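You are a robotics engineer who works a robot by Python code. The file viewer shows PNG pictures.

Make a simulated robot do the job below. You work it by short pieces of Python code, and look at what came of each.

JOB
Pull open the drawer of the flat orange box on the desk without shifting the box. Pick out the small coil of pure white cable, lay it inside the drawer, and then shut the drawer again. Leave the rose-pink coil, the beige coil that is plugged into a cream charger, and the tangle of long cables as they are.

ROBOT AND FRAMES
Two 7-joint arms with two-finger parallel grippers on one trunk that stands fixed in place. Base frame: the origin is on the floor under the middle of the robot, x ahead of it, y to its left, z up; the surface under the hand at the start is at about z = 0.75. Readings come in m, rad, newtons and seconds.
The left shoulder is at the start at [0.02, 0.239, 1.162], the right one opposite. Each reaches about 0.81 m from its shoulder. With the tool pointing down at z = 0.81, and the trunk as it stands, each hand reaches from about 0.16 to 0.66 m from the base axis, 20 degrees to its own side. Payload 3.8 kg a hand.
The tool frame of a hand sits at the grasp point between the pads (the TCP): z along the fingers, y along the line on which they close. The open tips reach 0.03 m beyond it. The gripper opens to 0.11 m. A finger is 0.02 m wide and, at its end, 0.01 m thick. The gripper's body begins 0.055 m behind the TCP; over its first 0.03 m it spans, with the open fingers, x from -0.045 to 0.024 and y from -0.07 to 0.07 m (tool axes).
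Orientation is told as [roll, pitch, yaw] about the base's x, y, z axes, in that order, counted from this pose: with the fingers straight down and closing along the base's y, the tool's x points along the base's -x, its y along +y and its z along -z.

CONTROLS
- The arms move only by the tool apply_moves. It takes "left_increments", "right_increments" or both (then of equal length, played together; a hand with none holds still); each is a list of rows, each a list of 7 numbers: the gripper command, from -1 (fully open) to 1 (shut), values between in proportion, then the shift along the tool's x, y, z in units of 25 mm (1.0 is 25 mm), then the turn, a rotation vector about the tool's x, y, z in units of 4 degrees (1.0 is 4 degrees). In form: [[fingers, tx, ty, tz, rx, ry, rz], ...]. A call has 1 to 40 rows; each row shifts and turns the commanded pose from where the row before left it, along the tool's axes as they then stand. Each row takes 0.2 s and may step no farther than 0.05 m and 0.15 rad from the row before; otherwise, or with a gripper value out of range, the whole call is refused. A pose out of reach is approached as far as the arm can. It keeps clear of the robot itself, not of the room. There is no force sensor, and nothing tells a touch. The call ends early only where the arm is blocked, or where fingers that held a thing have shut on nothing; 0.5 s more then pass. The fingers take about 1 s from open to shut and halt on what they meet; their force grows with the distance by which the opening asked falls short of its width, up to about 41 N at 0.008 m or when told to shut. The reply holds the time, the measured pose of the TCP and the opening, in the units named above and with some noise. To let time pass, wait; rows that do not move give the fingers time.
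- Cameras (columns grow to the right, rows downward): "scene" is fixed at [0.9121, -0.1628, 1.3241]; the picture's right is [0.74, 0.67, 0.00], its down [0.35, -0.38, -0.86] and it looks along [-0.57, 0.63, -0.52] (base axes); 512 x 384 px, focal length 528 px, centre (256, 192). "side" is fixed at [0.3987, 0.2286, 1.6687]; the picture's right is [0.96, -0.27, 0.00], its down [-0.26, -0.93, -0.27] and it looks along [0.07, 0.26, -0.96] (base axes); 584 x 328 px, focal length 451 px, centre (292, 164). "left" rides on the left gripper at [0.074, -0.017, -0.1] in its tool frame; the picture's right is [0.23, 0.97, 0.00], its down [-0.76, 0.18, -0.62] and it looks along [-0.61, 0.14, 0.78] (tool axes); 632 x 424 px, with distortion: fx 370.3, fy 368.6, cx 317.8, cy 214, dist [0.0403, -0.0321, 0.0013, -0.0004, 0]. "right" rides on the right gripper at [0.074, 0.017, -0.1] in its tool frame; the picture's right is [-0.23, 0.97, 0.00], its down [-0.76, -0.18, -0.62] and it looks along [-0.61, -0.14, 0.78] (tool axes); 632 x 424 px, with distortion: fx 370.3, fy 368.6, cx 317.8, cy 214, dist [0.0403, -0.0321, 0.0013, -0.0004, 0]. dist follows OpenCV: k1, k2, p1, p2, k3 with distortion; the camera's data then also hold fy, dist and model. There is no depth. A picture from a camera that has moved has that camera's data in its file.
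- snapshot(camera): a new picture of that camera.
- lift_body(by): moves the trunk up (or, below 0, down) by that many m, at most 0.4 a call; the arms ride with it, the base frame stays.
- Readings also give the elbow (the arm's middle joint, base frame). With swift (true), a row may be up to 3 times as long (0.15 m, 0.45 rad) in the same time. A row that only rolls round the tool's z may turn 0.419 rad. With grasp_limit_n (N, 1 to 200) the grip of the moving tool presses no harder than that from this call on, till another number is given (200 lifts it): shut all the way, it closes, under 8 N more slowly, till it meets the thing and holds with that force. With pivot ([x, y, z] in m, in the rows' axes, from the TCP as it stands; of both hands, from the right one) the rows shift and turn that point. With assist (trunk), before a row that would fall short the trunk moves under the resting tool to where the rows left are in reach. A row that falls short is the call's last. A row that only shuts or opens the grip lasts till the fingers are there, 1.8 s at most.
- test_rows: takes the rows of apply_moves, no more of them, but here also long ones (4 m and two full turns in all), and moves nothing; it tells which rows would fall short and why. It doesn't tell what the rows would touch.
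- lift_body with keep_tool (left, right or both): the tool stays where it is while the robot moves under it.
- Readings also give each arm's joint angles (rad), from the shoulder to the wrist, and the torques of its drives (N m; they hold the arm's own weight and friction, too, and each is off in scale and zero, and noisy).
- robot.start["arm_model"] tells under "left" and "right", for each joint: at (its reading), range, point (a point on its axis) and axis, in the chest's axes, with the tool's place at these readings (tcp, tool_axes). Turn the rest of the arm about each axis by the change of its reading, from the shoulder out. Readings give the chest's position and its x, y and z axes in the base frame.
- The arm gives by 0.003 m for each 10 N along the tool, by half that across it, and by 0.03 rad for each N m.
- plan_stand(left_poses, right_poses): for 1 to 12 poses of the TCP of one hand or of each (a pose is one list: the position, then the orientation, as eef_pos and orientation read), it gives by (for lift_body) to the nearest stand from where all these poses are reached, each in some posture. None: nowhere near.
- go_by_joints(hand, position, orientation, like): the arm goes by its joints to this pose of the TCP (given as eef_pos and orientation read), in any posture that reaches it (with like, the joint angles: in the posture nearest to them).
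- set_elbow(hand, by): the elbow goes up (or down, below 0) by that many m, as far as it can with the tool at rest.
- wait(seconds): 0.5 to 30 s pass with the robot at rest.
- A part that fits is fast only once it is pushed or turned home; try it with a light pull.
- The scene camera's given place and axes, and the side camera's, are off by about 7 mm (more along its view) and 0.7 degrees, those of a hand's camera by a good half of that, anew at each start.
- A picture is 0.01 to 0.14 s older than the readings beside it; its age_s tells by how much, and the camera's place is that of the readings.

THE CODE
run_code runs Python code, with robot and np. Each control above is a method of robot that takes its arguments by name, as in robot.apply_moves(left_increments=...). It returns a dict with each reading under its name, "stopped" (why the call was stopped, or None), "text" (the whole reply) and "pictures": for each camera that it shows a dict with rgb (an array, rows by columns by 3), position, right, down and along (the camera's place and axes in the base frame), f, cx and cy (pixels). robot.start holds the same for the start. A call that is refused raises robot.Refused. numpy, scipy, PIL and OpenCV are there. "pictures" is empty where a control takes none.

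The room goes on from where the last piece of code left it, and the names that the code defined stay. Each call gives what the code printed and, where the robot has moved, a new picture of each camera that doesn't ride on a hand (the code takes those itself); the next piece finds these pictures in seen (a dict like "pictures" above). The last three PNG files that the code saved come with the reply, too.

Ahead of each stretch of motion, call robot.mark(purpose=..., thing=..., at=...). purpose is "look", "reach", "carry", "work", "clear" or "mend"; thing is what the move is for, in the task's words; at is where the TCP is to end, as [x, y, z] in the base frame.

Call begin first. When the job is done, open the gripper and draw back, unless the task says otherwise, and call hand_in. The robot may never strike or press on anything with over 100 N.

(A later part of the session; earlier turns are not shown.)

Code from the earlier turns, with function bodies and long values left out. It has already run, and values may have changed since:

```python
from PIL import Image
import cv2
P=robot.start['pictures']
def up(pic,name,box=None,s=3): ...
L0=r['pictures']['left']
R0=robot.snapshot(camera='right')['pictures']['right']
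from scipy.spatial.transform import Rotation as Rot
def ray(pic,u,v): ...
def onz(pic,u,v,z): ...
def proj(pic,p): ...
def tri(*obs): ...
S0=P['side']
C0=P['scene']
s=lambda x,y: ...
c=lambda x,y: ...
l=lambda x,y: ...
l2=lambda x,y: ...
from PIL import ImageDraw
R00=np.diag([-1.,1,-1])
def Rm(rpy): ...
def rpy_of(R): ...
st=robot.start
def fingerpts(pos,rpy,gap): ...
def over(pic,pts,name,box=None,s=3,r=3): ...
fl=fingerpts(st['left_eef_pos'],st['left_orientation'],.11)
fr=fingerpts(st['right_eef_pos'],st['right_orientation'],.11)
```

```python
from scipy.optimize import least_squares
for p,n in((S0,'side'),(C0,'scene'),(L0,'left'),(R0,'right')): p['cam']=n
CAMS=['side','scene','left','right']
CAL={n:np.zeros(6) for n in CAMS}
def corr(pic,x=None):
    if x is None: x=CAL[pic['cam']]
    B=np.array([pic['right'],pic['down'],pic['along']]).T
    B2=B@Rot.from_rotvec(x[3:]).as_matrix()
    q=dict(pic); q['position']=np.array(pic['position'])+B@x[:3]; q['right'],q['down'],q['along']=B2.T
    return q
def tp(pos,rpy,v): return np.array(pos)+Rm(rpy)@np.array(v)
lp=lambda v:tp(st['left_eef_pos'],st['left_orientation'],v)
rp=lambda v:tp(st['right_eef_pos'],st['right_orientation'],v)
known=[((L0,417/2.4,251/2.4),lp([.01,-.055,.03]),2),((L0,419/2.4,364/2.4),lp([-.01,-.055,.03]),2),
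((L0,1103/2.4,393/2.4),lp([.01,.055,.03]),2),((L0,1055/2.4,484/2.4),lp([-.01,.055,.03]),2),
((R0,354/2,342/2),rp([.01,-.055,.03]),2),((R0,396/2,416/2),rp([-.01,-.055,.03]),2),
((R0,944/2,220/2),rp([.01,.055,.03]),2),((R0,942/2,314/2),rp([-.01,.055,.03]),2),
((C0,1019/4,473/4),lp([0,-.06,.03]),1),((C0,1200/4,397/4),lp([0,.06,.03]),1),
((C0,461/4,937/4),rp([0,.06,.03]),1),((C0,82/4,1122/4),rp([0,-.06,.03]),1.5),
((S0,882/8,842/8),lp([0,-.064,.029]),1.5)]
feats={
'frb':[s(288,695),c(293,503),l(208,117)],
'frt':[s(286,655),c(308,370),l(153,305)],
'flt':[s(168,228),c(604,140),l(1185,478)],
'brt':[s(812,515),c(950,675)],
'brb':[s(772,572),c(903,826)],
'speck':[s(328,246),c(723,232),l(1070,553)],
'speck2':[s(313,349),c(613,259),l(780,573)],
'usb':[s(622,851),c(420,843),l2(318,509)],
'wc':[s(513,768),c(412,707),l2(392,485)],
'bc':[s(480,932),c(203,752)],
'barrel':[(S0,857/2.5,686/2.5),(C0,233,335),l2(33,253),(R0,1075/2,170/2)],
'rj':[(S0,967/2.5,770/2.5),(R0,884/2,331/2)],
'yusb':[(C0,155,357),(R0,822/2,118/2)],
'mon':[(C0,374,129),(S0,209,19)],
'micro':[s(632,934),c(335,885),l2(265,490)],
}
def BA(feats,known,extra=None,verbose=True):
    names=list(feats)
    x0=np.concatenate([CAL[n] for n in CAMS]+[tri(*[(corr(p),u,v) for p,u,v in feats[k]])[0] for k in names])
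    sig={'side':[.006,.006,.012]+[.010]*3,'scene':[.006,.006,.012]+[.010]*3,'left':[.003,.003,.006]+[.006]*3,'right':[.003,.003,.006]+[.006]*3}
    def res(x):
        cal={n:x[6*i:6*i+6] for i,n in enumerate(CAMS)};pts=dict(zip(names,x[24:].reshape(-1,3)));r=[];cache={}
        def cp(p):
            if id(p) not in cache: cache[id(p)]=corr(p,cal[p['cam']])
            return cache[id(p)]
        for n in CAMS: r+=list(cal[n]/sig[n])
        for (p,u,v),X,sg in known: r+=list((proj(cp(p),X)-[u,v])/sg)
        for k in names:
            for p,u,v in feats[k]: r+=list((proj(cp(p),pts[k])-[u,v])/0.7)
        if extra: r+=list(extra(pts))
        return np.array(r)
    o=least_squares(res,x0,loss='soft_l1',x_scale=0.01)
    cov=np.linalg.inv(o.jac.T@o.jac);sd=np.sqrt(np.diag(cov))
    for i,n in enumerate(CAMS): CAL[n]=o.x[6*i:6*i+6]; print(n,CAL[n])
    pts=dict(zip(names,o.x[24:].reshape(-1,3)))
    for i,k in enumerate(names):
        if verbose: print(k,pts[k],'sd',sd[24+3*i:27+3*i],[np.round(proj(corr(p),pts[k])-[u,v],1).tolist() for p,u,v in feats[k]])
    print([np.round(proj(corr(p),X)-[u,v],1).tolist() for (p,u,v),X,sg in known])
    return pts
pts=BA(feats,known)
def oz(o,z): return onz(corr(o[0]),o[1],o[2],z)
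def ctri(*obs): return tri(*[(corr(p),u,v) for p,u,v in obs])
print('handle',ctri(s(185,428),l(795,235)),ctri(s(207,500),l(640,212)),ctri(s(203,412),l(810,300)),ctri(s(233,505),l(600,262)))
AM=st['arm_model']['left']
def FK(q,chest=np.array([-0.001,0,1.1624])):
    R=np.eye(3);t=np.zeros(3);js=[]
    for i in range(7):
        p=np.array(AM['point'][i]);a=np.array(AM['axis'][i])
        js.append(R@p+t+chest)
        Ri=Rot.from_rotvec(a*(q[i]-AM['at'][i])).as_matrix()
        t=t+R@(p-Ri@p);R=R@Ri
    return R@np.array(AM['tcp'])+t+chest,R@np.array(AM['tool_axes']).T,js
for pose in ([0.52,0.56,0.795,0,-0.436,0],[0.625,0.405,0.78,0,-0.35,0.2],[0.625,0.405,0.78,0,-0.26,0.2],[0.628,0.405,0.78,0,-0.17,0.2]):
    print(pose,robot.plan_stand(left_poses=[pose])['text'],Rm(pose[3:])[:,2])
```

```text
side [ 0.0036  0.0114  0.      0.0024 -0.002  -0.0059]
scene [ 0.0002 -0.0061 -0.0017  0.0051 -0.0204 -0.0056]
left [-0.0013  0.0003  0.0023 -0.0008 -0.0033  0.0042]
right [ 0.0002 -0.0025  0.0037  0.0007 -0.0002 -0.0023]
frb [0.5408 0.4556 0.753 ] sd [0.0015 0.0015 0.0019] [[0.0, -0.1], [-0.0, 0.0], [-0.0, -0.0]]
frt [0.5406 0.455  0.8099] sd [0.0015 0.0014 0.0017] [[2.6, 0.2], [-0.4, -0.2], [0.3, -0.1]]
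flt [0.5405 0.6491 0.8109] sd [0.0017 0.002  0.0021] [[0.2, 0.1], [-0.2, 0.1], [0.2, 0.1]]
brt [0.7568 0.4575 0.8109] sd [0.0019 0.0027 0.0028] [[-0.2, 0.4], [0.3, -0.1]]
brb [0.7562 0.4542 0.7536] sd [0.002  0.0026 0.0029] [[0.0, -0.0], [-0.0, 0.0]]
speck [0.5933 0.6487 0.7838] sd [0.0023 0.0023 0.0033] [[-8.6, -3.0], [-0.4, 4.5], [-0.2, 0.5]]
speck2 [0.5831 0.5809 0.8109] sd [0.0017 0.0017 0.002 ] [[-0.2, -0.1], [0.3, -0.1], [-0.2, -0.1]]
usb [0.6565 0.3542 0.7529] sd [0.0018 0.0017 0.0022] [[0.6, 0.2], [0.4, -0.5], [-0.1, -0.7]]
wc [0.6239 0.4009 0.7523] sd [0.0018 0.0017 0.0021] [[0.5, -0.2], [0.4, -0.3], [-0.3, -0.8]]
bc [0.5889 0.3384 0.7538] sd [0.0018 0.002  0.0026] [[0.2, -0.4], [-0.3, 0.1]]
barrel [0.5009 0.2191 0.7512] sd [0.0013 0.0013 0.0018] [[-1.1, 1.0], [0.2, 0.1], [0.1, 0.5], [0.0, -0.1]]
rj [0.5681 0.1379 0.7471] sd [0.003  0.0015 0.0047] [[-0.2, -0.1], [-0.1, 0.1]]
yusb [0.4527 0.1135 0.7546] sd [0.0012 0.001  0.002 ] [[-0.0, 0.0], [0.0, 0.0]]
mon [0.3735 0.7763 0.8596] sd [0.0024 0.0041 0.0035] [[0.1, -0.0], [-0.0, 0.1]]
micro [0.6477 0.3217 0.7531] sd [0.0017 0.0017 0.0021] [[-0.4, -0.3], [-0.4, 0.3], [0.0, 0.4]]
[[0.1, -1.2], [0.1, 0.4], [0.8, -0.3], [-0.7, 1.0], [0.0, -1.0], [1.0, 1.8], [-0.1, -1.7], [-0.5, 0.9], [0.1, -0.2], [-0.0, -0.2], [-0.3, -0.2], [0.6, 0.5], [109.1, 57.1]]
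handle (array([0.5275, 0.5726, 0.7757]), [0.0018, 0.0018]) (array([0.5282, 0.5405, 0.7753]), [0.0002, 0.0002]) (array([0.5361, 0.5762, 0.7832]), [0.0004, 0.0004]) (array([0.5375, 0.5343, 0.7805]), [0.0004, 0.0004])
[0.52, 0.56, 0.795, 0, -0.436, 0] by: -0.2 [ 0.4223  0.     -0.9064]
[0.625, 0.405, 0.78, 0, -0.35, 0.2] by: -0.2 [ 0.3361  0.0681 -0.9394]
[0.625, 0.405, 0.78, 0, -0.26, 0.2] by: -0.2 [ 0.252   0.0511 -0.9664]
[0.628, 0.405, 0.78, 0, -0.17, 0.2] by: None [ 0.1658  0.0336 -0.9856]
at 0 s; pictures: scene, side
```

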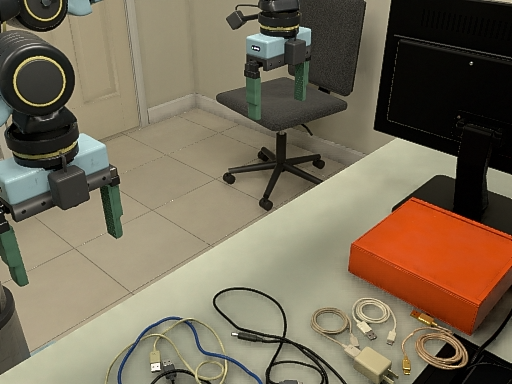

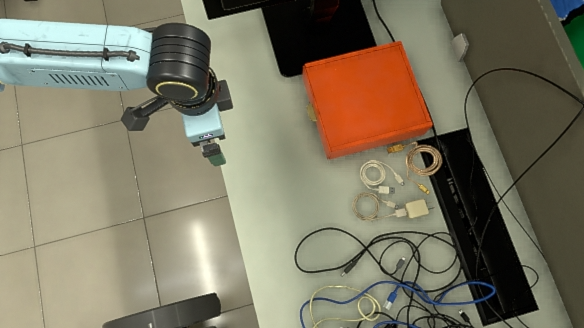

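```python
known[-1]=((S0,110+882/8,60+842/8),lp([0,-.064,.029]),1.5)
feats['speck']=[s(328,246),l(1070,553)]
feats['frt']=[s(299,655),c(308,370),l(153,305)]
pts=BA(feats,known)
print('handle',ctri(s(185,428),l(795,235)),ctri(s(207,500),l(640,212)),ctri(s(203,412),l(810,300)),ctri(s(233,505),l(600,262)))
from scipy.spatial.transform import Slerp
def g_of(gap): return float(np.clip(1-2*gap/0.11,-1,1))
def rows_from(poses,p0,Rr):
    rows=[]
    for p,R,g in poses:
        d=Rr.T@(np.array(p)-p0)/0.025; w=np.degrees(Rot.from_matrix(Rr.T@R).as_rotvec())/4
        rows.append([float(g)]+d.tolist()+w.tolist()); p0=np.array(p);Rr=R
    return rows
p0=np.array(st['left_eef_pos']);Rs=Rm(st['left_orientation'])
for tilt in (15,20,25,30,35):
    for nm,tip,yaw in (('handle',[0.530,0.556,0.768],0),('coil',[0.624,0.401,0.755],0.2)):
        R=Rm([0,-np.radians(tilt),yaw]);p=np.array(tip)-0.03*R[:,2]
        print(tilt,nm,np.linalg.norm(p-0.19*R[:,2]-[0.019,0.239,1.162]).round(3),robot.test_rows(left_increments=rows_from([(p,R,0)],p0,Rs))['text'])
```

```text
side [ 0.0001  0.0033 -0.0016 -0.0051  0.0008 -0.0024]
scene [-0.002  -0.0055 -0.0012  0.0061 -0.0178 -0.0069]
left [-0.0014  0.0005  0.0022  0.0004 -0.0018  0.0032]
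right [-0.     -0.0024  0.0037  0.0015  0.0013 -0.0021]
frb [0.5404 0.4562 0.7531] sd [0.0015 0.0014 0.0019] [[0.1, 0.0], [-0.2, 0.0], [0.1, 0.1]]
frt [0.5406 0.4555 0.8098] sd [0.0014 0.0013 0.0017] [[0.3, 0.6], [-0.3, -0.1], [0.4, 0.2]]
flt [0.5403 0.6498 0.8107] sd [0.0017 0.0019 0.0022] [[0.1, 0.3], [-0.3, 0.3], [0.3, 0.3]]
brt [0.7566 0.4579 0.8112] sd [0.0019 0.0026 0.0028] [[-0.3, 0.4], [0.3, -0.1]]
brb [0.7561 0.4543 0.7541] sd [0.0019 0.0026 0.0029] [[0.1, -0.1], [-0.1, 0.0]]
speck [0.619  0.6626 0.7562] sd [0.0032 0.0031 0.0042] [[-0.2, -5.1], [-0.5, -0.2]]
speck2 [0.5828 0.5816 0.8109] sd [0.0016 0.0016 0.002 ] [[-0.2, 0.1], [0.1, 0.0], [-0.0, 0.1]]
usb [0.6561 0.3548 0.7527] sd [0.0018 0.0016 0.0022] [[0.6, 0.1], [0.4, -0.4], [-0.1, -0.7]]
wc [0.6236 0.4015 0.7522] sd [0.0017 0.0016 0.0021] [[0.5, -0.3], [0.3, -0.3], [-0.3, -0.8]]
bc [0.5884 0.3392 0.7535] sd [0.0017 0.002  0.0026] [[0.2, -0.5], [-0.4, 0.1]]
barrel [0.5007 0.2196 0.7512] sd [0.0013 0.0013 0.0017] [[-0.5, 0.9], [0.2, 0.1], [0.0, 0.3], [0.0, -0.1]]
rj [0.5665 0.1379 0.7492] sd [0.0028 0.0014 0.0043] [[-0.1, -0.1], [-0.1, 0.1]]
yusb [0.4525 0.1138 0.7545] sd [0.0012 0.001  0.0019] [[-0.1, 0.0], [0.0, 0.0]]
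mon [0.3739 0.7771 0.8604] sd [0.0023 0.004  0.0034] [[0.2, -0.1], [-0.1, 0.2]]
micro [0.6473 0.3223 0.753 ] sd [0.0017 0.0016 0.002 ] [[-0.4, -0.4], [-0.3, 0.3], [-0.0, 0.4]]
[[0.1, -1.4], [-0.1, 0.2], [0.4, -0.2], [-1.1, 1.1], [0.0, -0.9], [1.0, 1.8], [-0.2, -1.6], [-0.7, 1.0], [0.1, -0.1], [-0.1, 0.0], [-0.2, -0.3], [0.6, 0.4], [0.2, -0.9]]
handle (array([0.5274, 0.5734, 0.7754]), [0.0022, 0.0022]) (array([0.5278, 0.5413, 0.7753]), [0.0006, 0.0006]) (array([0.536 , 0.5771, 0.7828]), [0.0007, 0.0007]) (array([0.5372, 0.535 , 0.7806]), [0.0, 0.0])
15 handle 0.583 every row is in reach
15 coil 0.602 every row is in reach
20 handle 0.57 every row is in reach
20 coil 0.586 every row is in reach
25 handle 0.56 every row is in reach
25 coil 0.573 every row is in reach
30 handle 0.55 every row is in reach
30 coil 0.56 every row is in reach
35 handle 0.542 every row is in reach
35 coil 0.549 every row is in reach
at 0 s; pictures: scene, side
```

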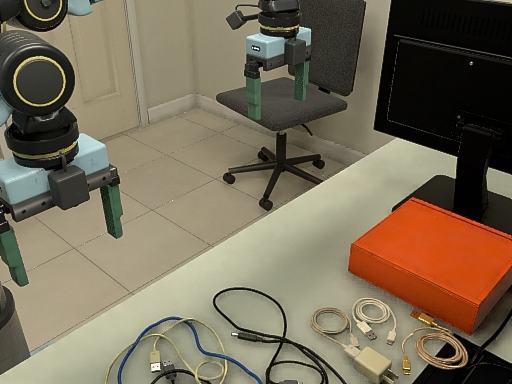

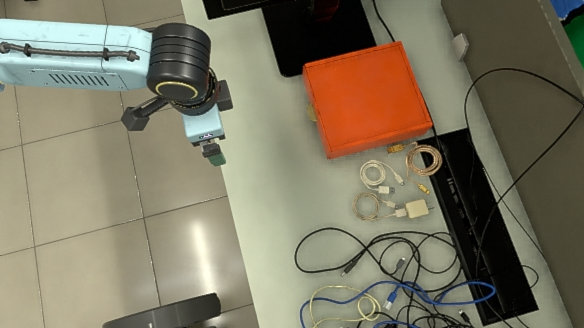

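```python
del feats['speck']
from scipy.interpolate import CubicSpline
cur={'p':p0.copy(),'R':Rm([0,0,0]),'g':-1.0}
def ease(n):
    t=np.arange(1,n+1)/n; return t*t*(3-2*t)
def bez(ctrl,u):
    P_=[np.array(c_,float) for c_ in ctrl]
    while len(P_)>1: P_=[(1-u)*a+u*b for a,b in zip(P_[:-1],P_[1:])]
    return P_[0]
def seg(p,R,g,n,via=(),frm=None):
    frm=frm or cur
    sl=Slerp([0,1],Rot.from_matrix([frm['R'],R]))
    return [(bez([frm['p'],*via,p],u),sl(min(u,1)).as_matrix(),frm['g']+(g-frm['g'])*u) for u in ease(n)]
LOG=[]
def play(poses,test=False,**kw):
    rows=rows_from(poses,cur['p'],cur['R'])
    if test: return robot.test_rows(left_increments=rows)['text']
    r=robot.apply_moves(left_increments=rows,**kw)
    cur.update(p=np.array(poses[-1][0]),R=poses[-1][1],g=poses[-1][2]); LOG.append(r)
    print('stopped',r['stopped'],'t',r['time'],'pos',r['left_eef_pos'],'cmd',cur['p'],'ori',r['left_orientation'],rpy_of(cur['R']),'gap',r['left_finger_gap'])
    print(' q',r['left_joint angles'],'tau',r['left_joint torques'],'elbow',r['left_elbow'],'chest',r['chest position'],list(r['pictures']))
    return r
def snap(n):
    p=robot.snapshot(camera=n)['pictures'][n]; p['cam']=n; return p
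RH=Rm([0,-np.radians(25),0])
pre=np.array([0.487,0.555,0.838])
path=seg(pre,RH,g_of(0.07),11,via=[[0.44,0.55,0.915]])
print(play(path,test=True))
robot.mark(purpose='reach',thing='pull of the drawer of the orange box',at=[0.517,0.555,0.796])
r=play(path)
L1=snap('left');up(L1,'a.png',None,2.4)
```

```text
every row is in reach
stopped None t 2.7 pos [0.4881, 0.5553, 0.8362] cmd [0.487 0.555 0.838] ori [-0.002, -0.436, -0.004] [ 0.     -0.4363  0.    ] gap 0.0693
 q [-1.171, 2.075, 0.351, 1.33, 2.166, -0.387, -0.134] tau [8.09, 6.65, 3.47, -1.17, -0.09, 0.55, 0.06] elbow [0.1845, 0.5145, 1.2001] chest [-0.0006, 0.0003, 1.1626] []
at 3 s; pictures: scene, side, a.png
```

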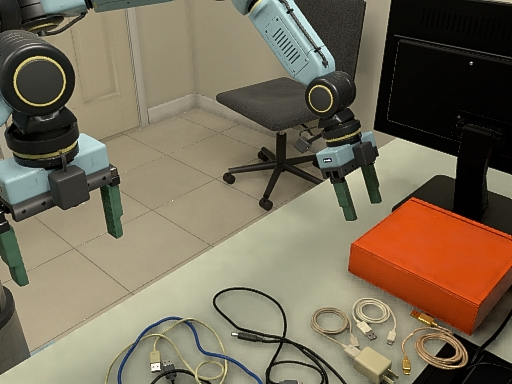

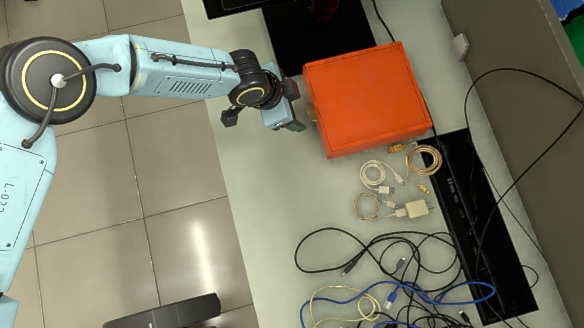

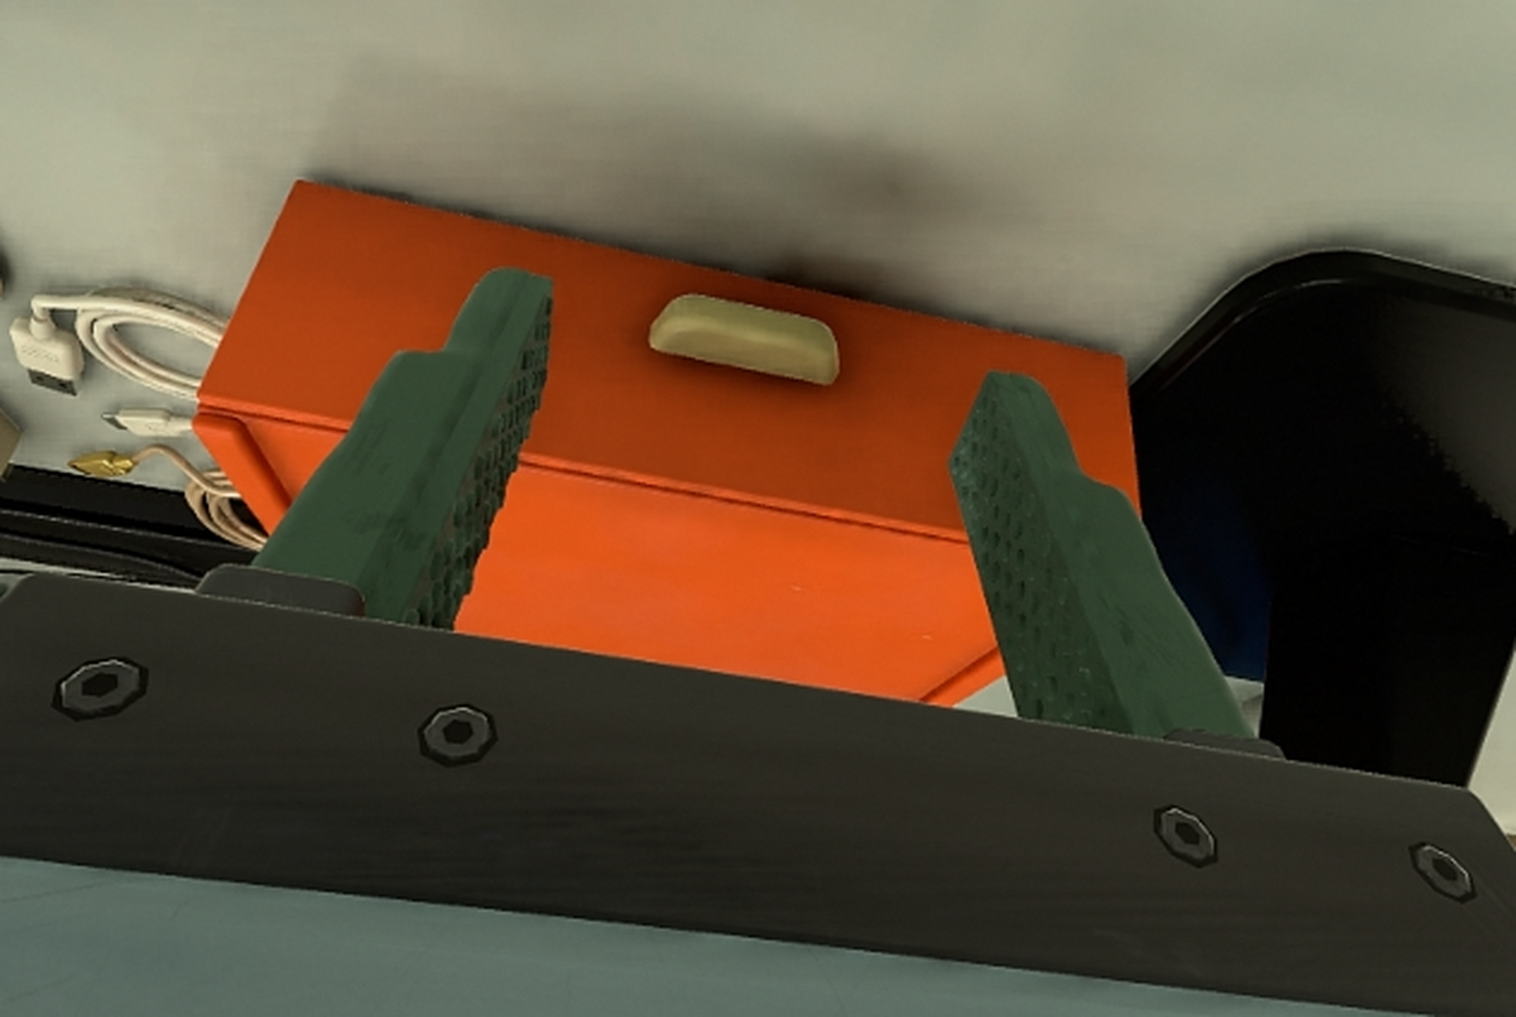

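```python
def avgsnap(n,k=6):
    ps=[snap(n) for _ in range(k)]
    q=dict(ps[-1]); q['rgb']=np.mean([np.asarray(p['rgb'],float) for p in ps],0)
    for a in('position','right','down','along'): q[a]=np.mean([p[a] for p in ps],0)
    print('pos spread',np.std([p['position'] for p in ps],0),np.std([p['along'] for p in ps],0))
    return q
print(L1['position'],L1['along'])
L1=avgsnap('left',3);print(L1['position'],L1['along'])
C1=seen['scene'];C1['cam']='scene';S1=seen['side'];S1['cam']='side'
up(L1,'a.png',(250,100,370,180),11)
up(L1,'b.png',(0,60,140,210),8)
r1=LOG[-1]
over(corr(C1),fingerpts(r1['left_eef_pos'],r1['left_orientation'],r1['left_finger_gap']),'c.png',(310,140,430,290),8)
```

```text
[0.3805 0.5389 0.8947] [ 0.8817  0.1378 -0.4513]
pos spread [0. 0. 0.] [0. 0. 0.]
[0.3805 0.5389 0.8947] [ 0.8817  0.1378 -0.4513]
at 3 s; pictures: a.png, b.png, c.png
```

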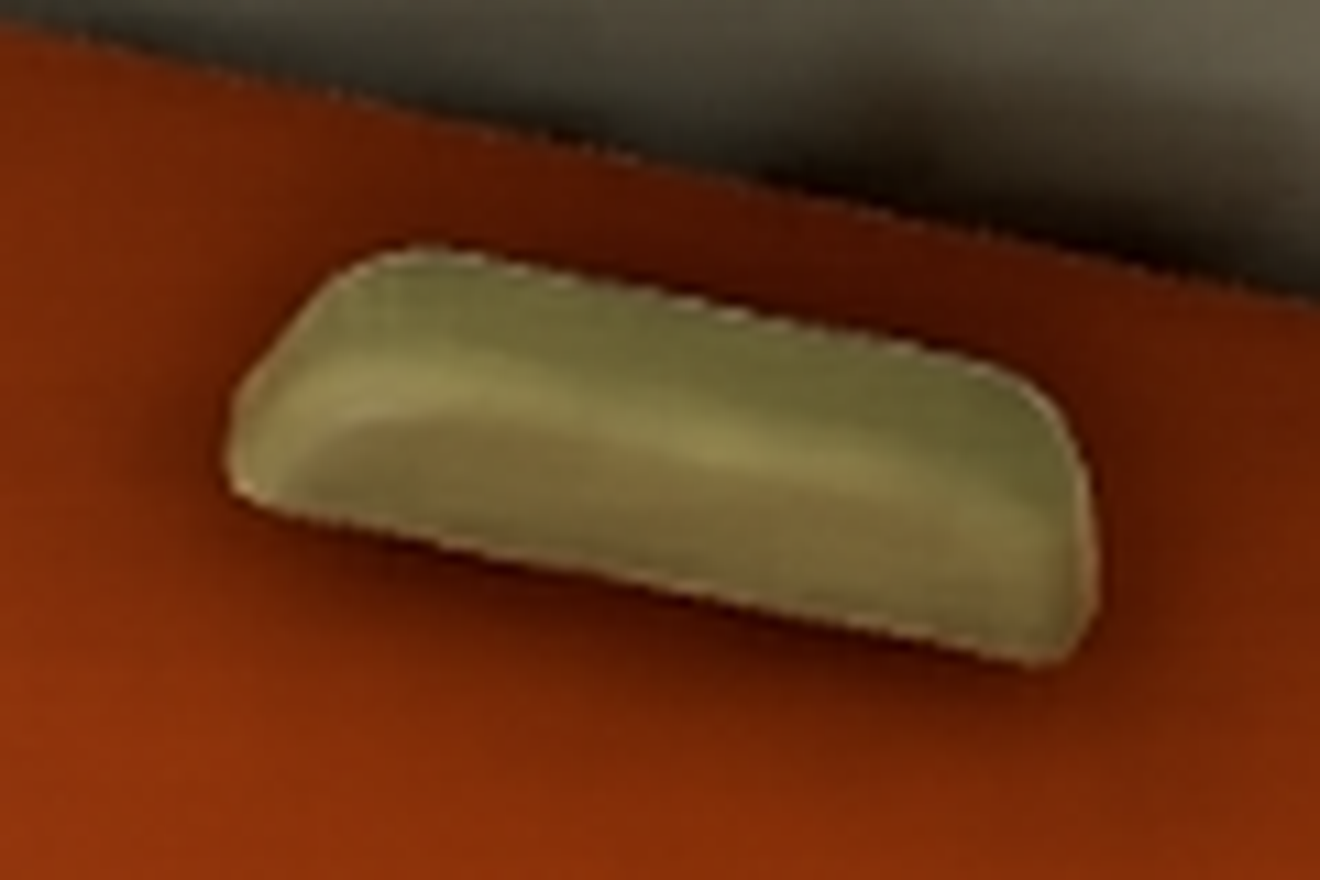

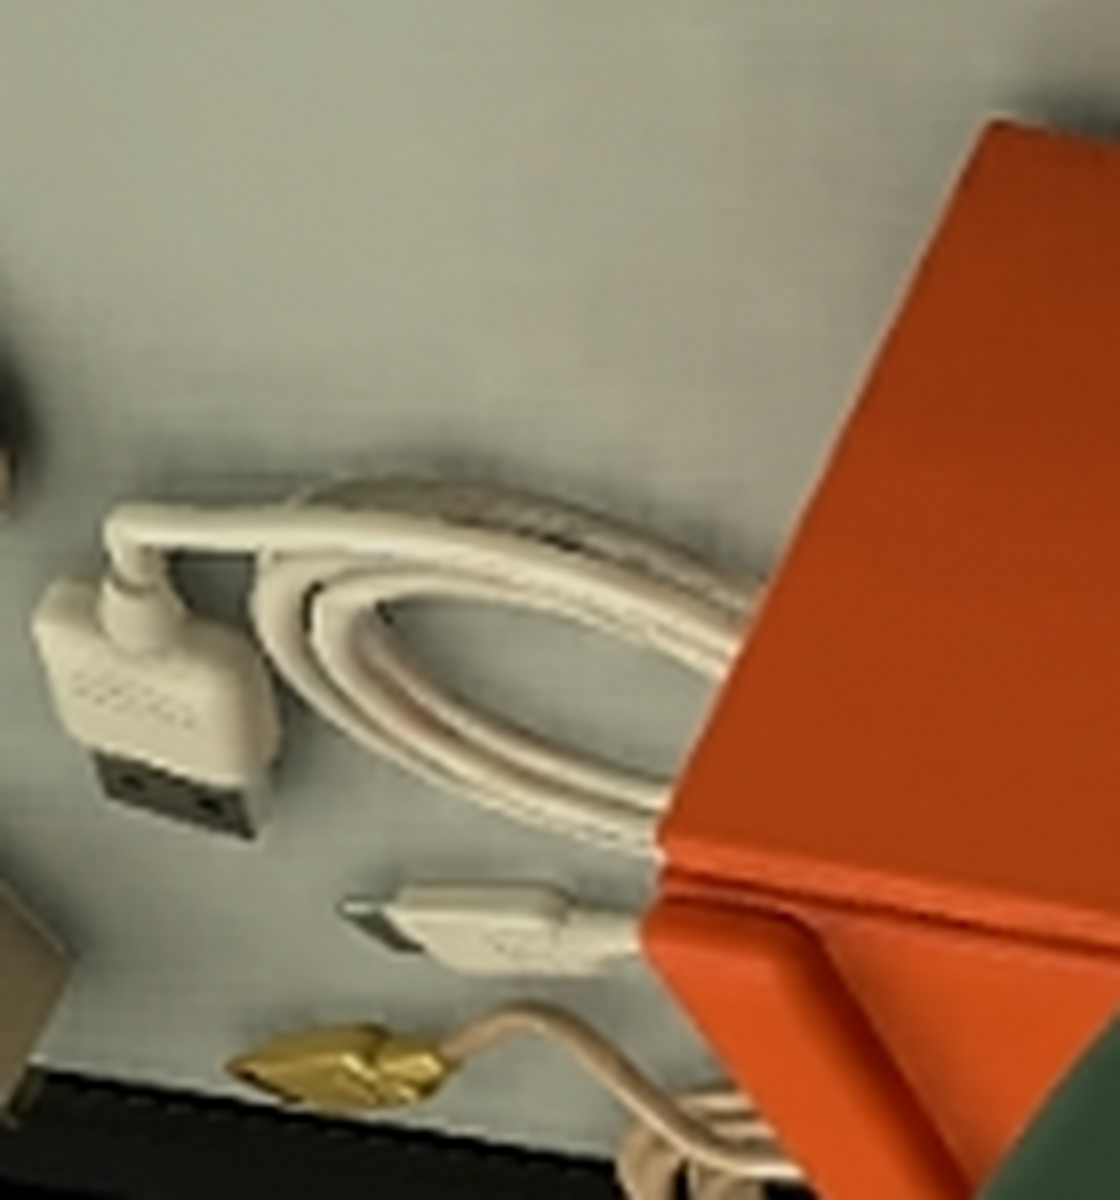

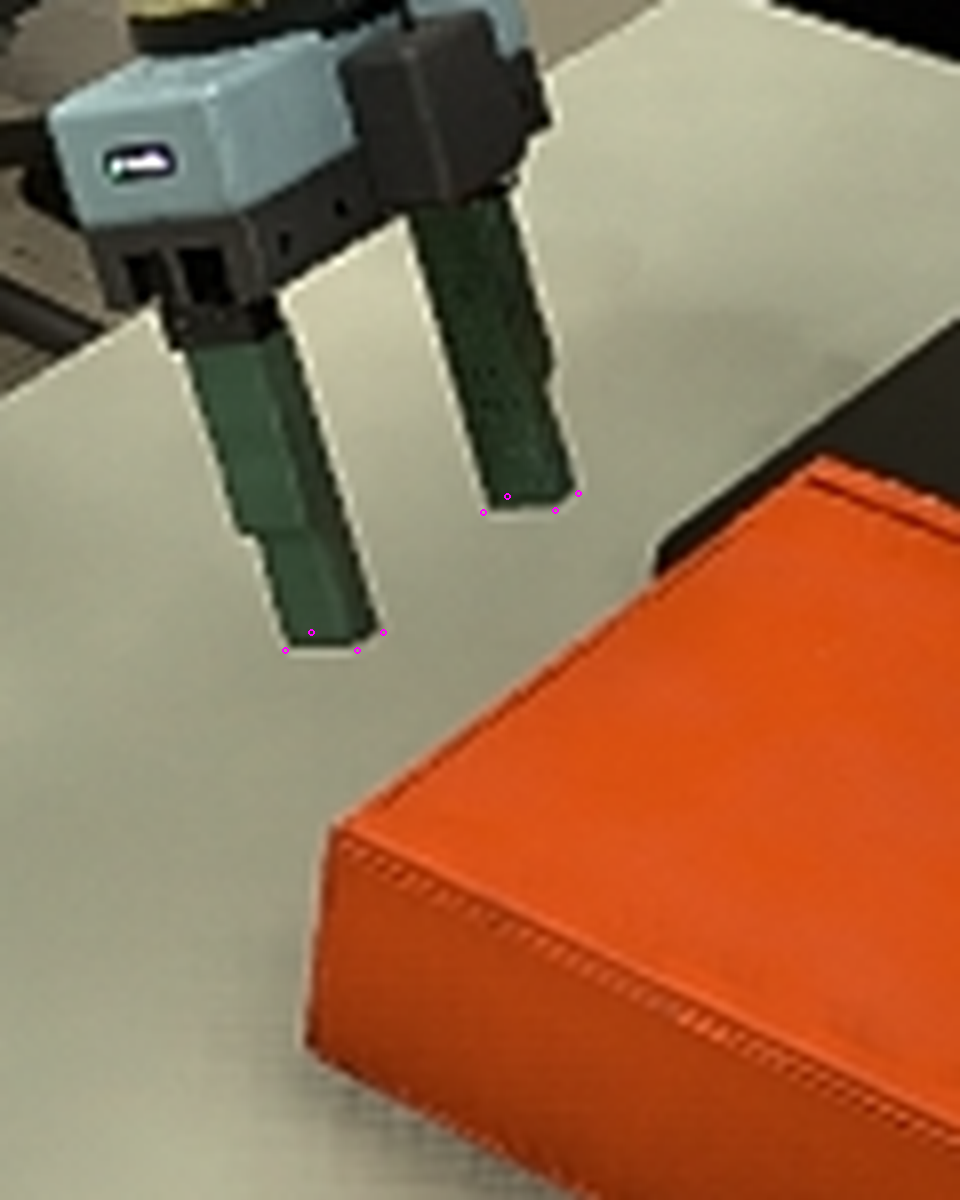

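```python
m1=lambda x,y:(L1,x/2.4,y/2.4)
b1=lambda x,y:(L1,x/8,60+y/8)
h1=lambda x,y:(L1,250+x/11,100+y/11)
feats['frb'].append(b1(990,120)); feats['frt'].append(b1(655,848))
feats['flb']=[l(1133,283),m1(1125,356)]
feats['speck2'].append(m1(796,588))
feats['speck']=[c(723,232),l(1070,553),m1(926,636)]
feats['usb'].append(b1(182,818))
feats['goldtip']=[s(797,866),c(585,1022),b1(232,1072)]
t1=lambda v:tp(r1['left_eef_pos'],r1['left_orientation'],v)
known+=[((C1,310+333/8,140+637/8),t1([0,-.0397,.03]),1),((C1,310+532/8,140+498/8),t1([0,.0397,.03]),1)]
pts=BA(feats,known)
def onx(o,x):
    a,d=ray(corr(o[0]),o[1],o[2]); return a+d*(x-a[0])/d[0]
xf=np.mean([pts[k][0] for k in('frb','frt','flb','flt')]);print('xf',xf)
print('base top',onx(h1(228,495),xf),onx(h1(1085,672),xf),onx(l(600,265),xf),onx(l(810,302),xf))
print('front',ctri(h1(690,420),l(715,228)),ctri(h1(720,310),l(720,210)))
for pic,rr in((L0,st),(L1,r1)):
    R=Rm(rr['left_orientation']);print(R.T@(pic['position']-rr['left_eef_pos']),R.T@pic['along'])
print(FK(r1['left_joint angles'],np.array(r1['chest position']))[0])
```

```text
side [-0.0007  0.0013 -0.0004 -0.0087  0.0031  0.0026]
scene [-0.0033 -0.0033 -0.0001  0.0083 -0.0163 -0.0026]
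left [-0.0002  0.0002  0.0018 -0.0027 -0.009   0.0054]
right [ 0.0004 -0.0026  0.0038  0.     -0.0016 -0.0023]
frb [0.5411 0.4541 0.7538] sd [0.001  0.0007 0.0009] [[0.1, -0.1], [-0.0, 0.0], [0.0, -0.2], [-0.0, 0.1]]
frt [0.5416 0.4539 0.8101] sd [0.001  0.0007 0.0008] [[0.4, 0.3], [-0.0, -0.0], [0.6, -0.0], [-0.1, 0.0]]
flt [0.5417 0.6478 0.8112] sd [0.0013 0.0012 0.0015] [[-0.1, -0.0], [-0.1, 0.2], [0.0, 0.1]]
brt [0.7567 0.4544 0.8114] sd [0.0014 0.0023 0.0023] [[-0.3, 0.5], [0.4, -0.1]]
brb [0.756  0.4506 0.7549] sd [0.0014 0.002  0.0023] [[0.0, -0.0], [-0.0, 0.0]]
speck2 [0.584 0.579 0.811] sd [0.0013 0.0006 0.0008] [[-0.2, 0.1], [0.3, 0.2], [-0.6, -0.5], [0.2, 0.3]]
usb [0.6571 0.3523 0.7545] sd [0.0013 0.0011 0.0012] [[1.2, -0.2], [1.1, -0.6], [0.0, -0.3], [-0.2, -0.3]]
wc [0.6239 0.3988 0.7533] sd [0.0014 0.0011 0.0017] [[0.6, -0.3], [0.4, -0.4], [-0.3, -1.2]]
bc [0.5884 0.337  0.7544] sd [0.0014 0.0018 0.0023] [[0.2, -0.5], [-0.4, 0.1]]
barrel [0.5003 0.2178 0.7528] sd [0.0011 0.001  0.0014] [[-0.5, 1.0], [-0.2, -0.1], [0.2, 0.6], [-0.1, -0.1]]
rj [0.565  0.1363 0.7519] sd [0.0024 0.0013 0.004 ] [[-0.2, -0.2], [-0.1, 0.1]]
yusb [0.4524 0.1129 0.756 ] sd [0.001  0.0009 0.0017] [[-0.1, 0.0], [0.1, 0.0]]
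mon [0.3768 0.774  0.8615] sd [0.002  0.0034 0.0029] [[0.2, -0.1], [-0.1, 0.2]]
micro [0.6474 0.3195 0.7545] sd [0.0013 0.0011 0.0014] [[-0.1, -0.5], [-0.3, 0.2], [-0.0, 0.2]]
flb [0.5448 0.649  0.7507] sd [0.0037 0.0025 0.0033] [[-0.2, 0.1], [0.1, -0.0]]
speck [0.6028 0.6201 0.8106] sd [0.0018 0.001  0.0009] [[-0.6, 0.2], [-20.4, 17.7], [0.6, -0.2]]
goldtip [0.7227 0.3264 0.7523] sd [0.0013 0.0011 0.0012] [[-0.0, 0.5], [-0.4, 0.1], [0.3, 0.3]]
[[-0.1, -0.8], [0.2, 0.5], [0.1, -0.9], [-1.2, 0.4], [-0.0, -1.0], [1.0, 1.7], [0.0, -1.8], [-0.4, 0.9], [-0.2, -0.3], [-0.5, -0.2], [-0.0, -0.2], [0.8, 0.8], [-0.5, -0.9], [0.4, 0.2], [-0.0, 0.2]]
xf 0.5422844410208565
base top [0.5423 0.5338 0.778 ] [0.5423 0.5758 0.7785] [0.5423 0.534  0.7774] [0.5423 0.5764 0.7777]
front (array([0.525 , 0.5531, 0.7817]), [0.0003, 0.0003]) (array([0.5256, 0.5541, 0.775 ]), [0.0, 0.0])
[ 0.0737 -0.0162 -0.099 ] [-0.6077  0.1428  0.7811]
[ 0.0728 -0.017  -0.0984] [-0.6081  0.1429  0.7809]
[0.4878 0.5564 0.8368]
at 3 s; pictures: none, as the robot has not moved
```

```python
feats['speck']=[c(723,232),m1(926,636)]
G=np.array([0.5168,0.5545,0.7965])
path=seg(G,RH,g_of(0.056),6,via=[[0.503,0.5546,0.808]])
print(play(path,test=True))
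r2=play(path)
L2=snap('left')
f2=fingerpts(r2['left_eef_pos'],r2['left_orientation'],r2['left_finger_gap']);print(np.array(f2))
over(corr(L2),f2+[pts[k] for k in('frb','frt','flb','flt')]+[[0.5423,0.5338,0.778],[0.5423,0.5758,0.7785],[0.525,0.5531,0.7817]],'a.png',None,2.4)
```

```text
left hand would fall short: row 2, 3, 4, 5 (row 2: joint 1 at its end (1 is at the shoulder); short by 0.007 m and 0.0 rad; another posture of the arm reaches the last pose; with assist the robot looks for a place from which the rows are in reach)
stopped None t 3.6 pos [0.4929, 0.5552, 0.8299] cmd [0.5168 0.5545 0.7965] ori [-0.001, -0.437, -0.003] [ 0.     -0.4363  0.    ] gap 0.0666
 q [-1.161, 2.189, 0.188, 1.3, 2.562, -0.304, -0.398] tau [8.14, 6.03, 2.71, -1.84, -0.06, 0.36, -0.07] elbow [0.206, 0.4994, 1.209] chest [0.0004, 0.0007, 1.1628] []
[[0.5145 0.5218 0.807 ]
 [0.5145 0.5118 0.807 ]
 [0.4964 0.5219 0.7985]
 [0.4964 0.5119 0.7985]
 [0.5148 0.5884 0.8069]
 [0.5148 0.5984 0.8069]
 [0.4967 0.5885 0.7985]
 [0.4967 0.5985 0.7984]]
at 4 s; pictures: scene, side, a.png
```

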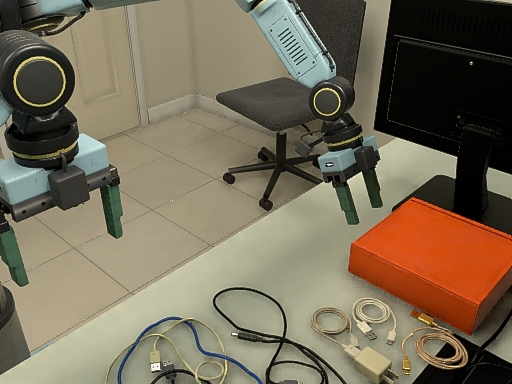

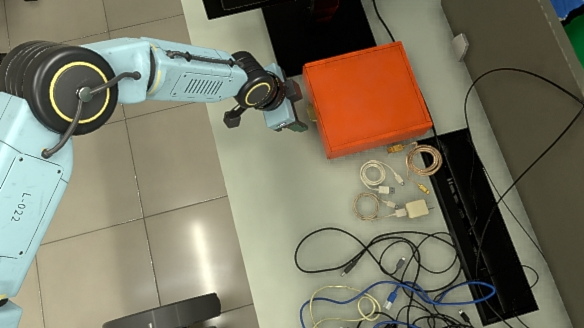

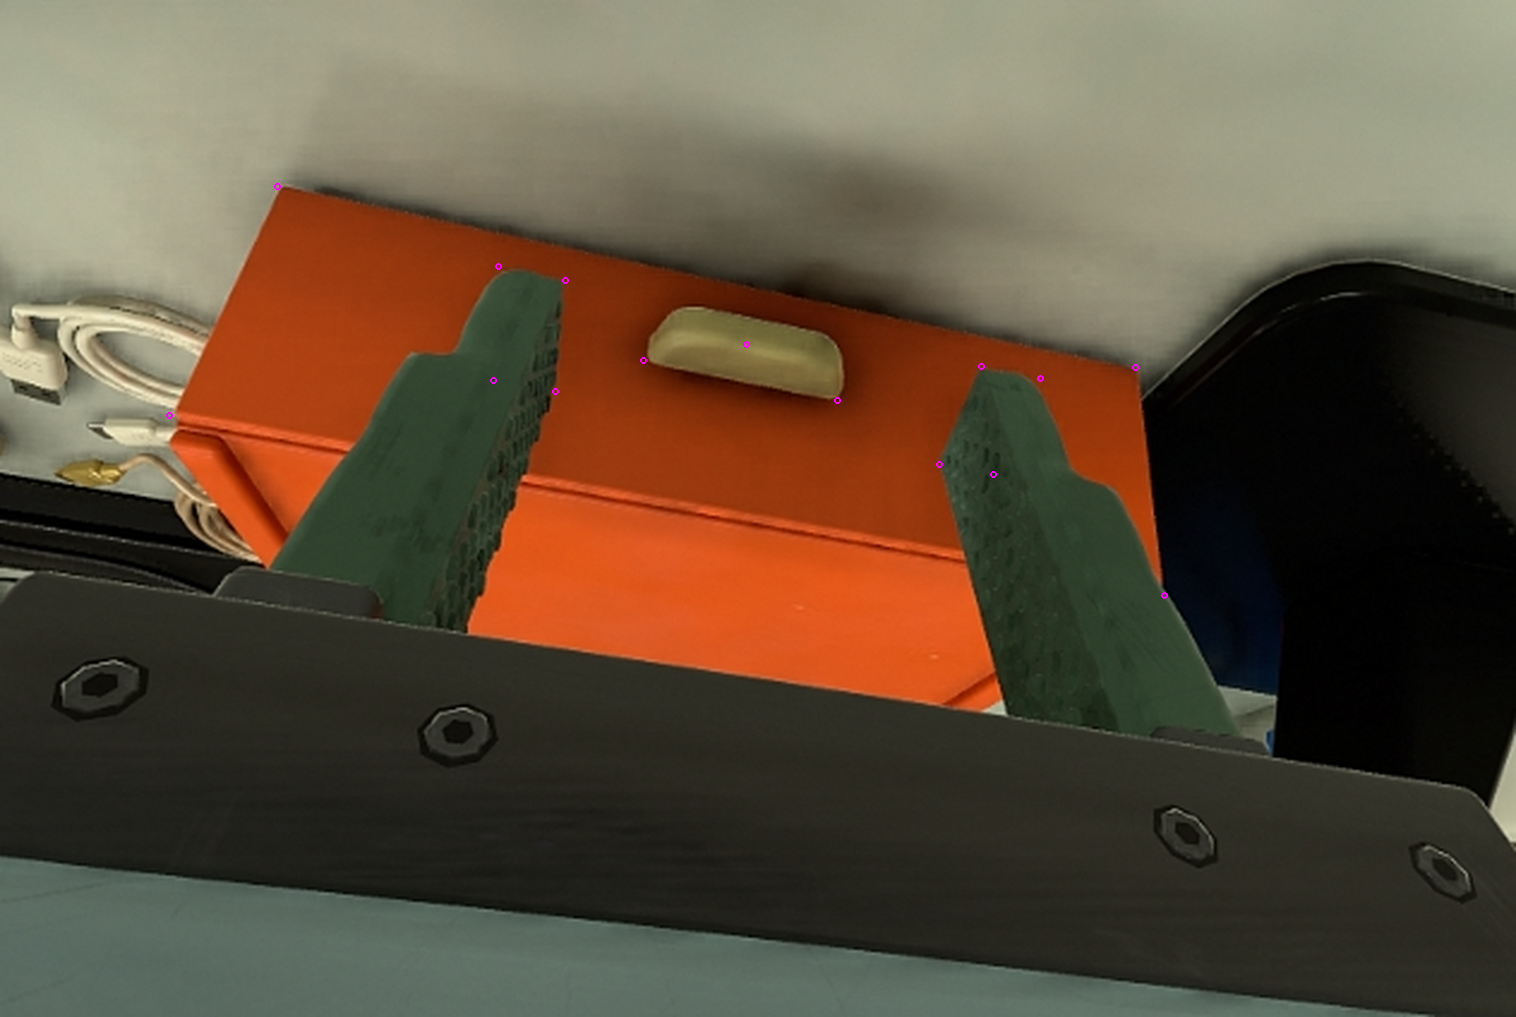

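```python
print(r2['text'])
lo,hi=np.array(AM['range']).T
def IK(p,R,q0,ez):
    def f(q):
        a,B,js=FK(q); return np.r_[(a-p)*10,Rot.from_matrix(B.T@R).as_rotvec(),(js[3][2]-ez)*.5,1e-3*(q-q0)]
    o=least_squares(f,np.clip(q0,lo+1e-3,hi-1e-3),bounds=(lo,hi));a,B,js=FK(o.x)
    return o.x,np.linalg.norm(a-p),js[3]
q=np.array(r2['left_joint angles']);pn=np.array(r2['left_eef_pos'])
RC=Rm([0,-np.radians(18),0.2])
for ez in (1.19,1.16,1.13,1.10,1.07,1.04,1.01):
    q,e,el=IK(pn,RH,q,ez);print(ez,'now',q.round(2),round(e,4),el)
    for nm,p_,R_ in(('G',G,RH),('open',G-[.12,0,0],RH),('coil',np.array([.615,.397,.785]),RC)):
        q2,e,el=IK(p_,R_,q,ez-0.02);print('     ',nm,q2.round(2),round(e,4),el)
```

```text
time: 3.6
left_eef_pos: [0.4929, 0.5552, 0.8299]
left_orientation: [-0.001, -0.437, -0.003]
left_finger_gap: 0.0666
left_joint angles: [-1.161, 2.189, 0.188, 1.3, 2.562, -0.304, -0.398]
left_joint torques: [8.14, 6.03, 2.71, -1.84, -0.06, 0.36, -0.07]
left_elbow: [0.206, 0.4994, 1.209]
left hand out of reach, approached as far as the arm can: row 2 (row 2: joint 1 at its end (1 is at the shoulder); short by 0.007 m and 0.0 rad)
right_eef_pos: [0.4182, 0.044, 0.9829]
right_orientation: [0.001, -0.001, 0.0]
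right_finger_gap: 0.1099
right_joint angles: [1.449, 0.099, -1.388, 1.525, -1.702, 1.735, -1.737]
right_joint torques: [16.76, -1.02, 6.3, 1.75, 0.04, 0.06, -0.19]
right_elbow: [0.341, -0.2411, 1.1306]
left joints allow a turn about the tool's z of: [2.618, -3.491]
trunk travel left (down, up): [-0.259, 0.311]
chest position: [0.0004, 0.0007, 1.1628]
chest axes: [[1.0, 0.0, 0.0], [0.0, 1.0, 0.0], [0.0, 0.0, 1.0]]
1.19 now [-1.15  2.24  0.12  1.3   2.76 -0.28 -0.54] 0.0002 [0.2154 0.4901 1.2177]
      G [-1.15  2.33  0.02  1.38  2.86 -0.07 -0.54] 0.0331 [0.2334 0.473  1.2255]
      open [-1.1   1.76  0.36  1.6   1.52 -0.39  0.25] 0.0 [0.0953 0.5533 1.17  ]
      coil [-1.15  2.57  0.17  1.48  1.55 -0.11  1.19] 0.0828 [0.2803 0.4101 1.2469]
1.16 now [-1.15  2.23  0.13  1.3   2.73 -0.28 -0.51] 0.0003 [0.214  0.4913 1.2171]
      G [-1.15  2.33  0.02  1.38  2.86 -0.07 -0.54] 0.0331 [0.2333 0.4731 1.2255]
      open [-1.15  1.74  0.43  1.6   1.5  -0.41  0.25] 0.0001 [0.0906 0.5545 1.1649]
      coil [-1.15  2.57  0.17  1.48  1.55 -0.11  1.19] 0.0828 [0.2803 0.4101 1.2469]
1.13 now [-1.15  2.22  0.13  1.3   2.7  -0.28 -0.49] 0.0005 [0.2129 0.4923 1.2167]
      G [-1.15  2.33  0.02  1.38  2.86 -0.07 -0.54] 0.0331 [0.2332 0.4732 1.2254]
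      open [-1.15  1.74  0.43  1.6   1.5  -0.41  0.25] 0.0001 [0.0904 0.5545 1.1648]
      coil [-1.15  2.57  0.17  1.48  1.55 -0.11  1.19] 0.0828 [0.2803 0.4101 1.2469]
1.1 now [-1.15  2.22  0.14  1.31  2.67 -0.28 -0.47] 0.0006 [0.2118 0.4932 1.2162]
      G [-1.15  2.33  0.02  1.38  2.86 -0.07 -0.54] 0.0331 [0.2331 0.4733 1.2254]
      open [-1.15  1.74  0.43  1.6   1.5  -0.41  0.25] 0.0002 [0.0902 0.5546 1.1647]
      coil [-1.15  2.57  0.17  1.48  1.55 -0.11  1.19] 0.0828 [0.2803 0.4101 1.2469]
1.07 now [-1.15  2.21  0.15  1.31  2.65 -0.28 -0.46] 0.0007 [0.2109 0.494  1.2158]
      G [-1.15  2.32  0.02  1.38  2.86 -0.07 -0.54] 0.0332 [0.233  0.4734 1.2254]
      open [-1.15  1.74  0.43  1.6   1.5  -0.41  0.25] 0.0002 [0.09   0.5546 1.1646]
      coil [-1.15  2.57  0.17  1.48  1.55 -0.11  1.19] 0.0828 [0.2803 0.4101 1.2469]
1.04 now [-1.15  2.21  0.15  1.31  2.63 -0.28 -0.44] 0.0009 [0.21   0.4947 1.2155]
      G [-1.15  2.32  0.02  1.38  2.86 -0.07 -0.54] 0.0332 [0.2329 0.4735 1.2253]
      open [-1.15  1.74  0.43  1.6   1.5  -0.41  0.25] 0.0003 [0.0898 0.5547 1.1646]
      coil [-1.15  2.57  0.17  1.48  1.55 -0.11  1.19] 0.0828 [0.2803 0.4101 1.2469]
1.01 now [-1.15  2.21  0.16  1.31  2.62 -0.28 -0.43] 0.001 [0.2092 0.4953 1.2152]
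      G [-1.15  2.32  0.02  1.38  2.86 -0.07 -0.54] 0.0332 [0.2328 0.4736 1.2253]
      open [-1.15  1.74  0.43  1.6   1.49 -0.41  0.25] 0.0004 [0.0896 0.5547 1.1645]
      coil [-1.15  2.57  0.17  1.48  1.55 -0.11  1.19] 0.0828 [0.2803 0.4101 1.2469]
at 4 s; pictures: none, as the robot has not moved
```

```python
q=np.array(r2['left_joint angles'])
cur.update(p=pn.copy(),R=Rm(r2['left_orientation']),g=g_of(0.0666))
corner=np.array([0.5385,0.5545,0.7735])
for dz in (0,0.03,0.05,0.08,0.12):
    for tilt in (10,15,25,35,45):
        R=Rm([0,-np.radians(tilt),0]);p=corner-R@[-.01,0,.03]
        q2,e,el=IK(p+[0,0,dz],R,q,1.22)
        print(dz,tilt,q2.round(2),round(e,4), robot.test_rows(left_increments=rows_from([(p,R,0)],cur['p'],cur['R']))['text'][:150] if dz==0 else '')
for uv in ((5,433),(290,370),(375,400),(485,620),(300,655)):
    print(uv,oz((R0,uv[0]/2,uv[1]/2),0.76))
for uv in ((705,190),(655,20),(940,113)):
    print('left base',oz((S0,uv[0]/2.5,uv[1]/2.5),0.76))
print('left base',oz(l2(1150,460),.76),oz(l2(830,400),.76))
im=np.asarray(R0['rgb'],float)/255
Image.fromarray((im**0.45*255).astype(np.uint8)).crop((0,150,280,400)).resize((1120,1000),Image.LANCZOS).save('a.png')
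```

```text
0 10 [-1.15  2.4   0.    1.32  2.69 -0.23 -0.32] 0.0377 left hand would fall short: row 1 (row 1: joint 1, 5 at its end (1 is at the shoulder); short by 0.039 m and 0.262 rad; another posture of the arm rea
0 15 [-1.15  2.38  0.    1.34  2.76 -0.18 -0.39] 0.0356 left hand would fall short: row 1 (row 1: joint 1 at its end (1 is at the shoulder); short by 0.038 m and 0.157 rad; another posture of the arm reache
0 25 [-1.15  2.33  0.02  1.38  2.86 -0.07 -0.54] 0.0331 left hand would fall short: row 1 (row 1: joint 1 at its end (1 is at the shoulder); short by 0.038 m and 0.0 rad; another posture of the arm reaches 
0 35 [-1.15  2.29  0.    1.43  1.88  0.09  0.43] 0.0339 left hand would fall short: row 1 (row 1: joint 1 at its end (1 is at the shoulder); short by 0.04 m and 0.157 rad; another posture of the arm reaches
0 45 [-1.15  2.25  0.    1.47  2.19  0.2   0.08] 0.0376 left hand would fall short: row 1 (row 1: joint 1, 5 at its end (1 is at the shoulder); short by 0.04 m and 0.279 rad; another posture of the arm reac
0.03 10 [-1.15  2.42  0.    1.24  2.8  -0.37 -0.41] 0.02 
0.03 15 [-1.15  2.4   0.    1.25  2.86 -0.32 -0.48] 0.0168 
0.03 25 [-1.15  2.32  0.05  1.31  2.86 -0.19 -0.55] 0.0119 
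0.03 35 [-1.15  2.23  0.11  1.38  2.86 -0.03 -0.63] 0.0112 
0.03 45 [-1.15  2.25  0.    1.43  1.98  0.24  0.29] 0.0146 
0.05 10 [-1.15  2.44  0.    1.17  2.85 -0.49 -0.45] 0.0114 
0.05 15 [-1.15  2.41  0.02  1.18  2.86 -0.44 -0.48] 0.0077 
0.05 25 [-1.15  2.3   0.1   1.24  2.86 -0.32 -0.57] 0.0015 
0.05 35 [-1.15  2.17  0.19  1.34  2.86 -0.13 -0.71] 0.0005 
0.05 45 [-1.15  2.24 -0.    1.4   1.8   0.29  0.47] 0.0009 
0.08 10 [-1.15  2.45  0.03  1.06  2.86 -0.69 -0.46] 0.0029 
0.08 15 [-1.15  2.33  0.2   1.09  2.62 -0.66 -0.36] 0.0 
0.08 25 [-1.11  2.15  0.32  1.26  2.3  -0.47 -0.2 ] 0.0 
0.08 35 [-1.05  2.09  0.24  1.38  2.3  -0.21 -0.23] 0.0 
0.08 45 [-1.04  2.09  0.12  1.45  1.66  0.1   0.42] 0.0 
0.12 10 [-1.15  2.26  0.45  1.02  2.31 -0.93 -0.21] 0.0 
0.12 15 [-1.13  2.15  0.54  1.13  2.15 -0.86 -0.13] 0.0 
0.12 25 [-1.04  2.05  0.48  1.31  2.02 -0.64 -0.05] 0.0 
0.12 35 [-0.95  1.98  0.35  1.43  1.93 -0.39  0.03] 0.0 
0.12 45 [-0.89  1.96  0.21  1.51  1.71 -0.11  0.24] 0.0 
(5, 433) [ 0.5172 -0.3316  0.76  ]
(290, 370) [ 0.5145 -0.1613  0.76  ]
(375, 400) [ 0.5419 -0.1278  0.76  ]
(485, 620) [ 0.7325 -0.1371  0.76  ]
(300, 655) [ 0.7398 -0.2789  0.76  ]
left base [0.4978 0.6612 0.76  ]
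left base [0.4984 0.8385 0.76  ]
left base [0.7213 0.6777 0.76  ]
left base [0.4936 0.8564 0.76  ] [0.4935 0.6484 0.76  ]
at 4 s; pictures: scene, side, a.png
```

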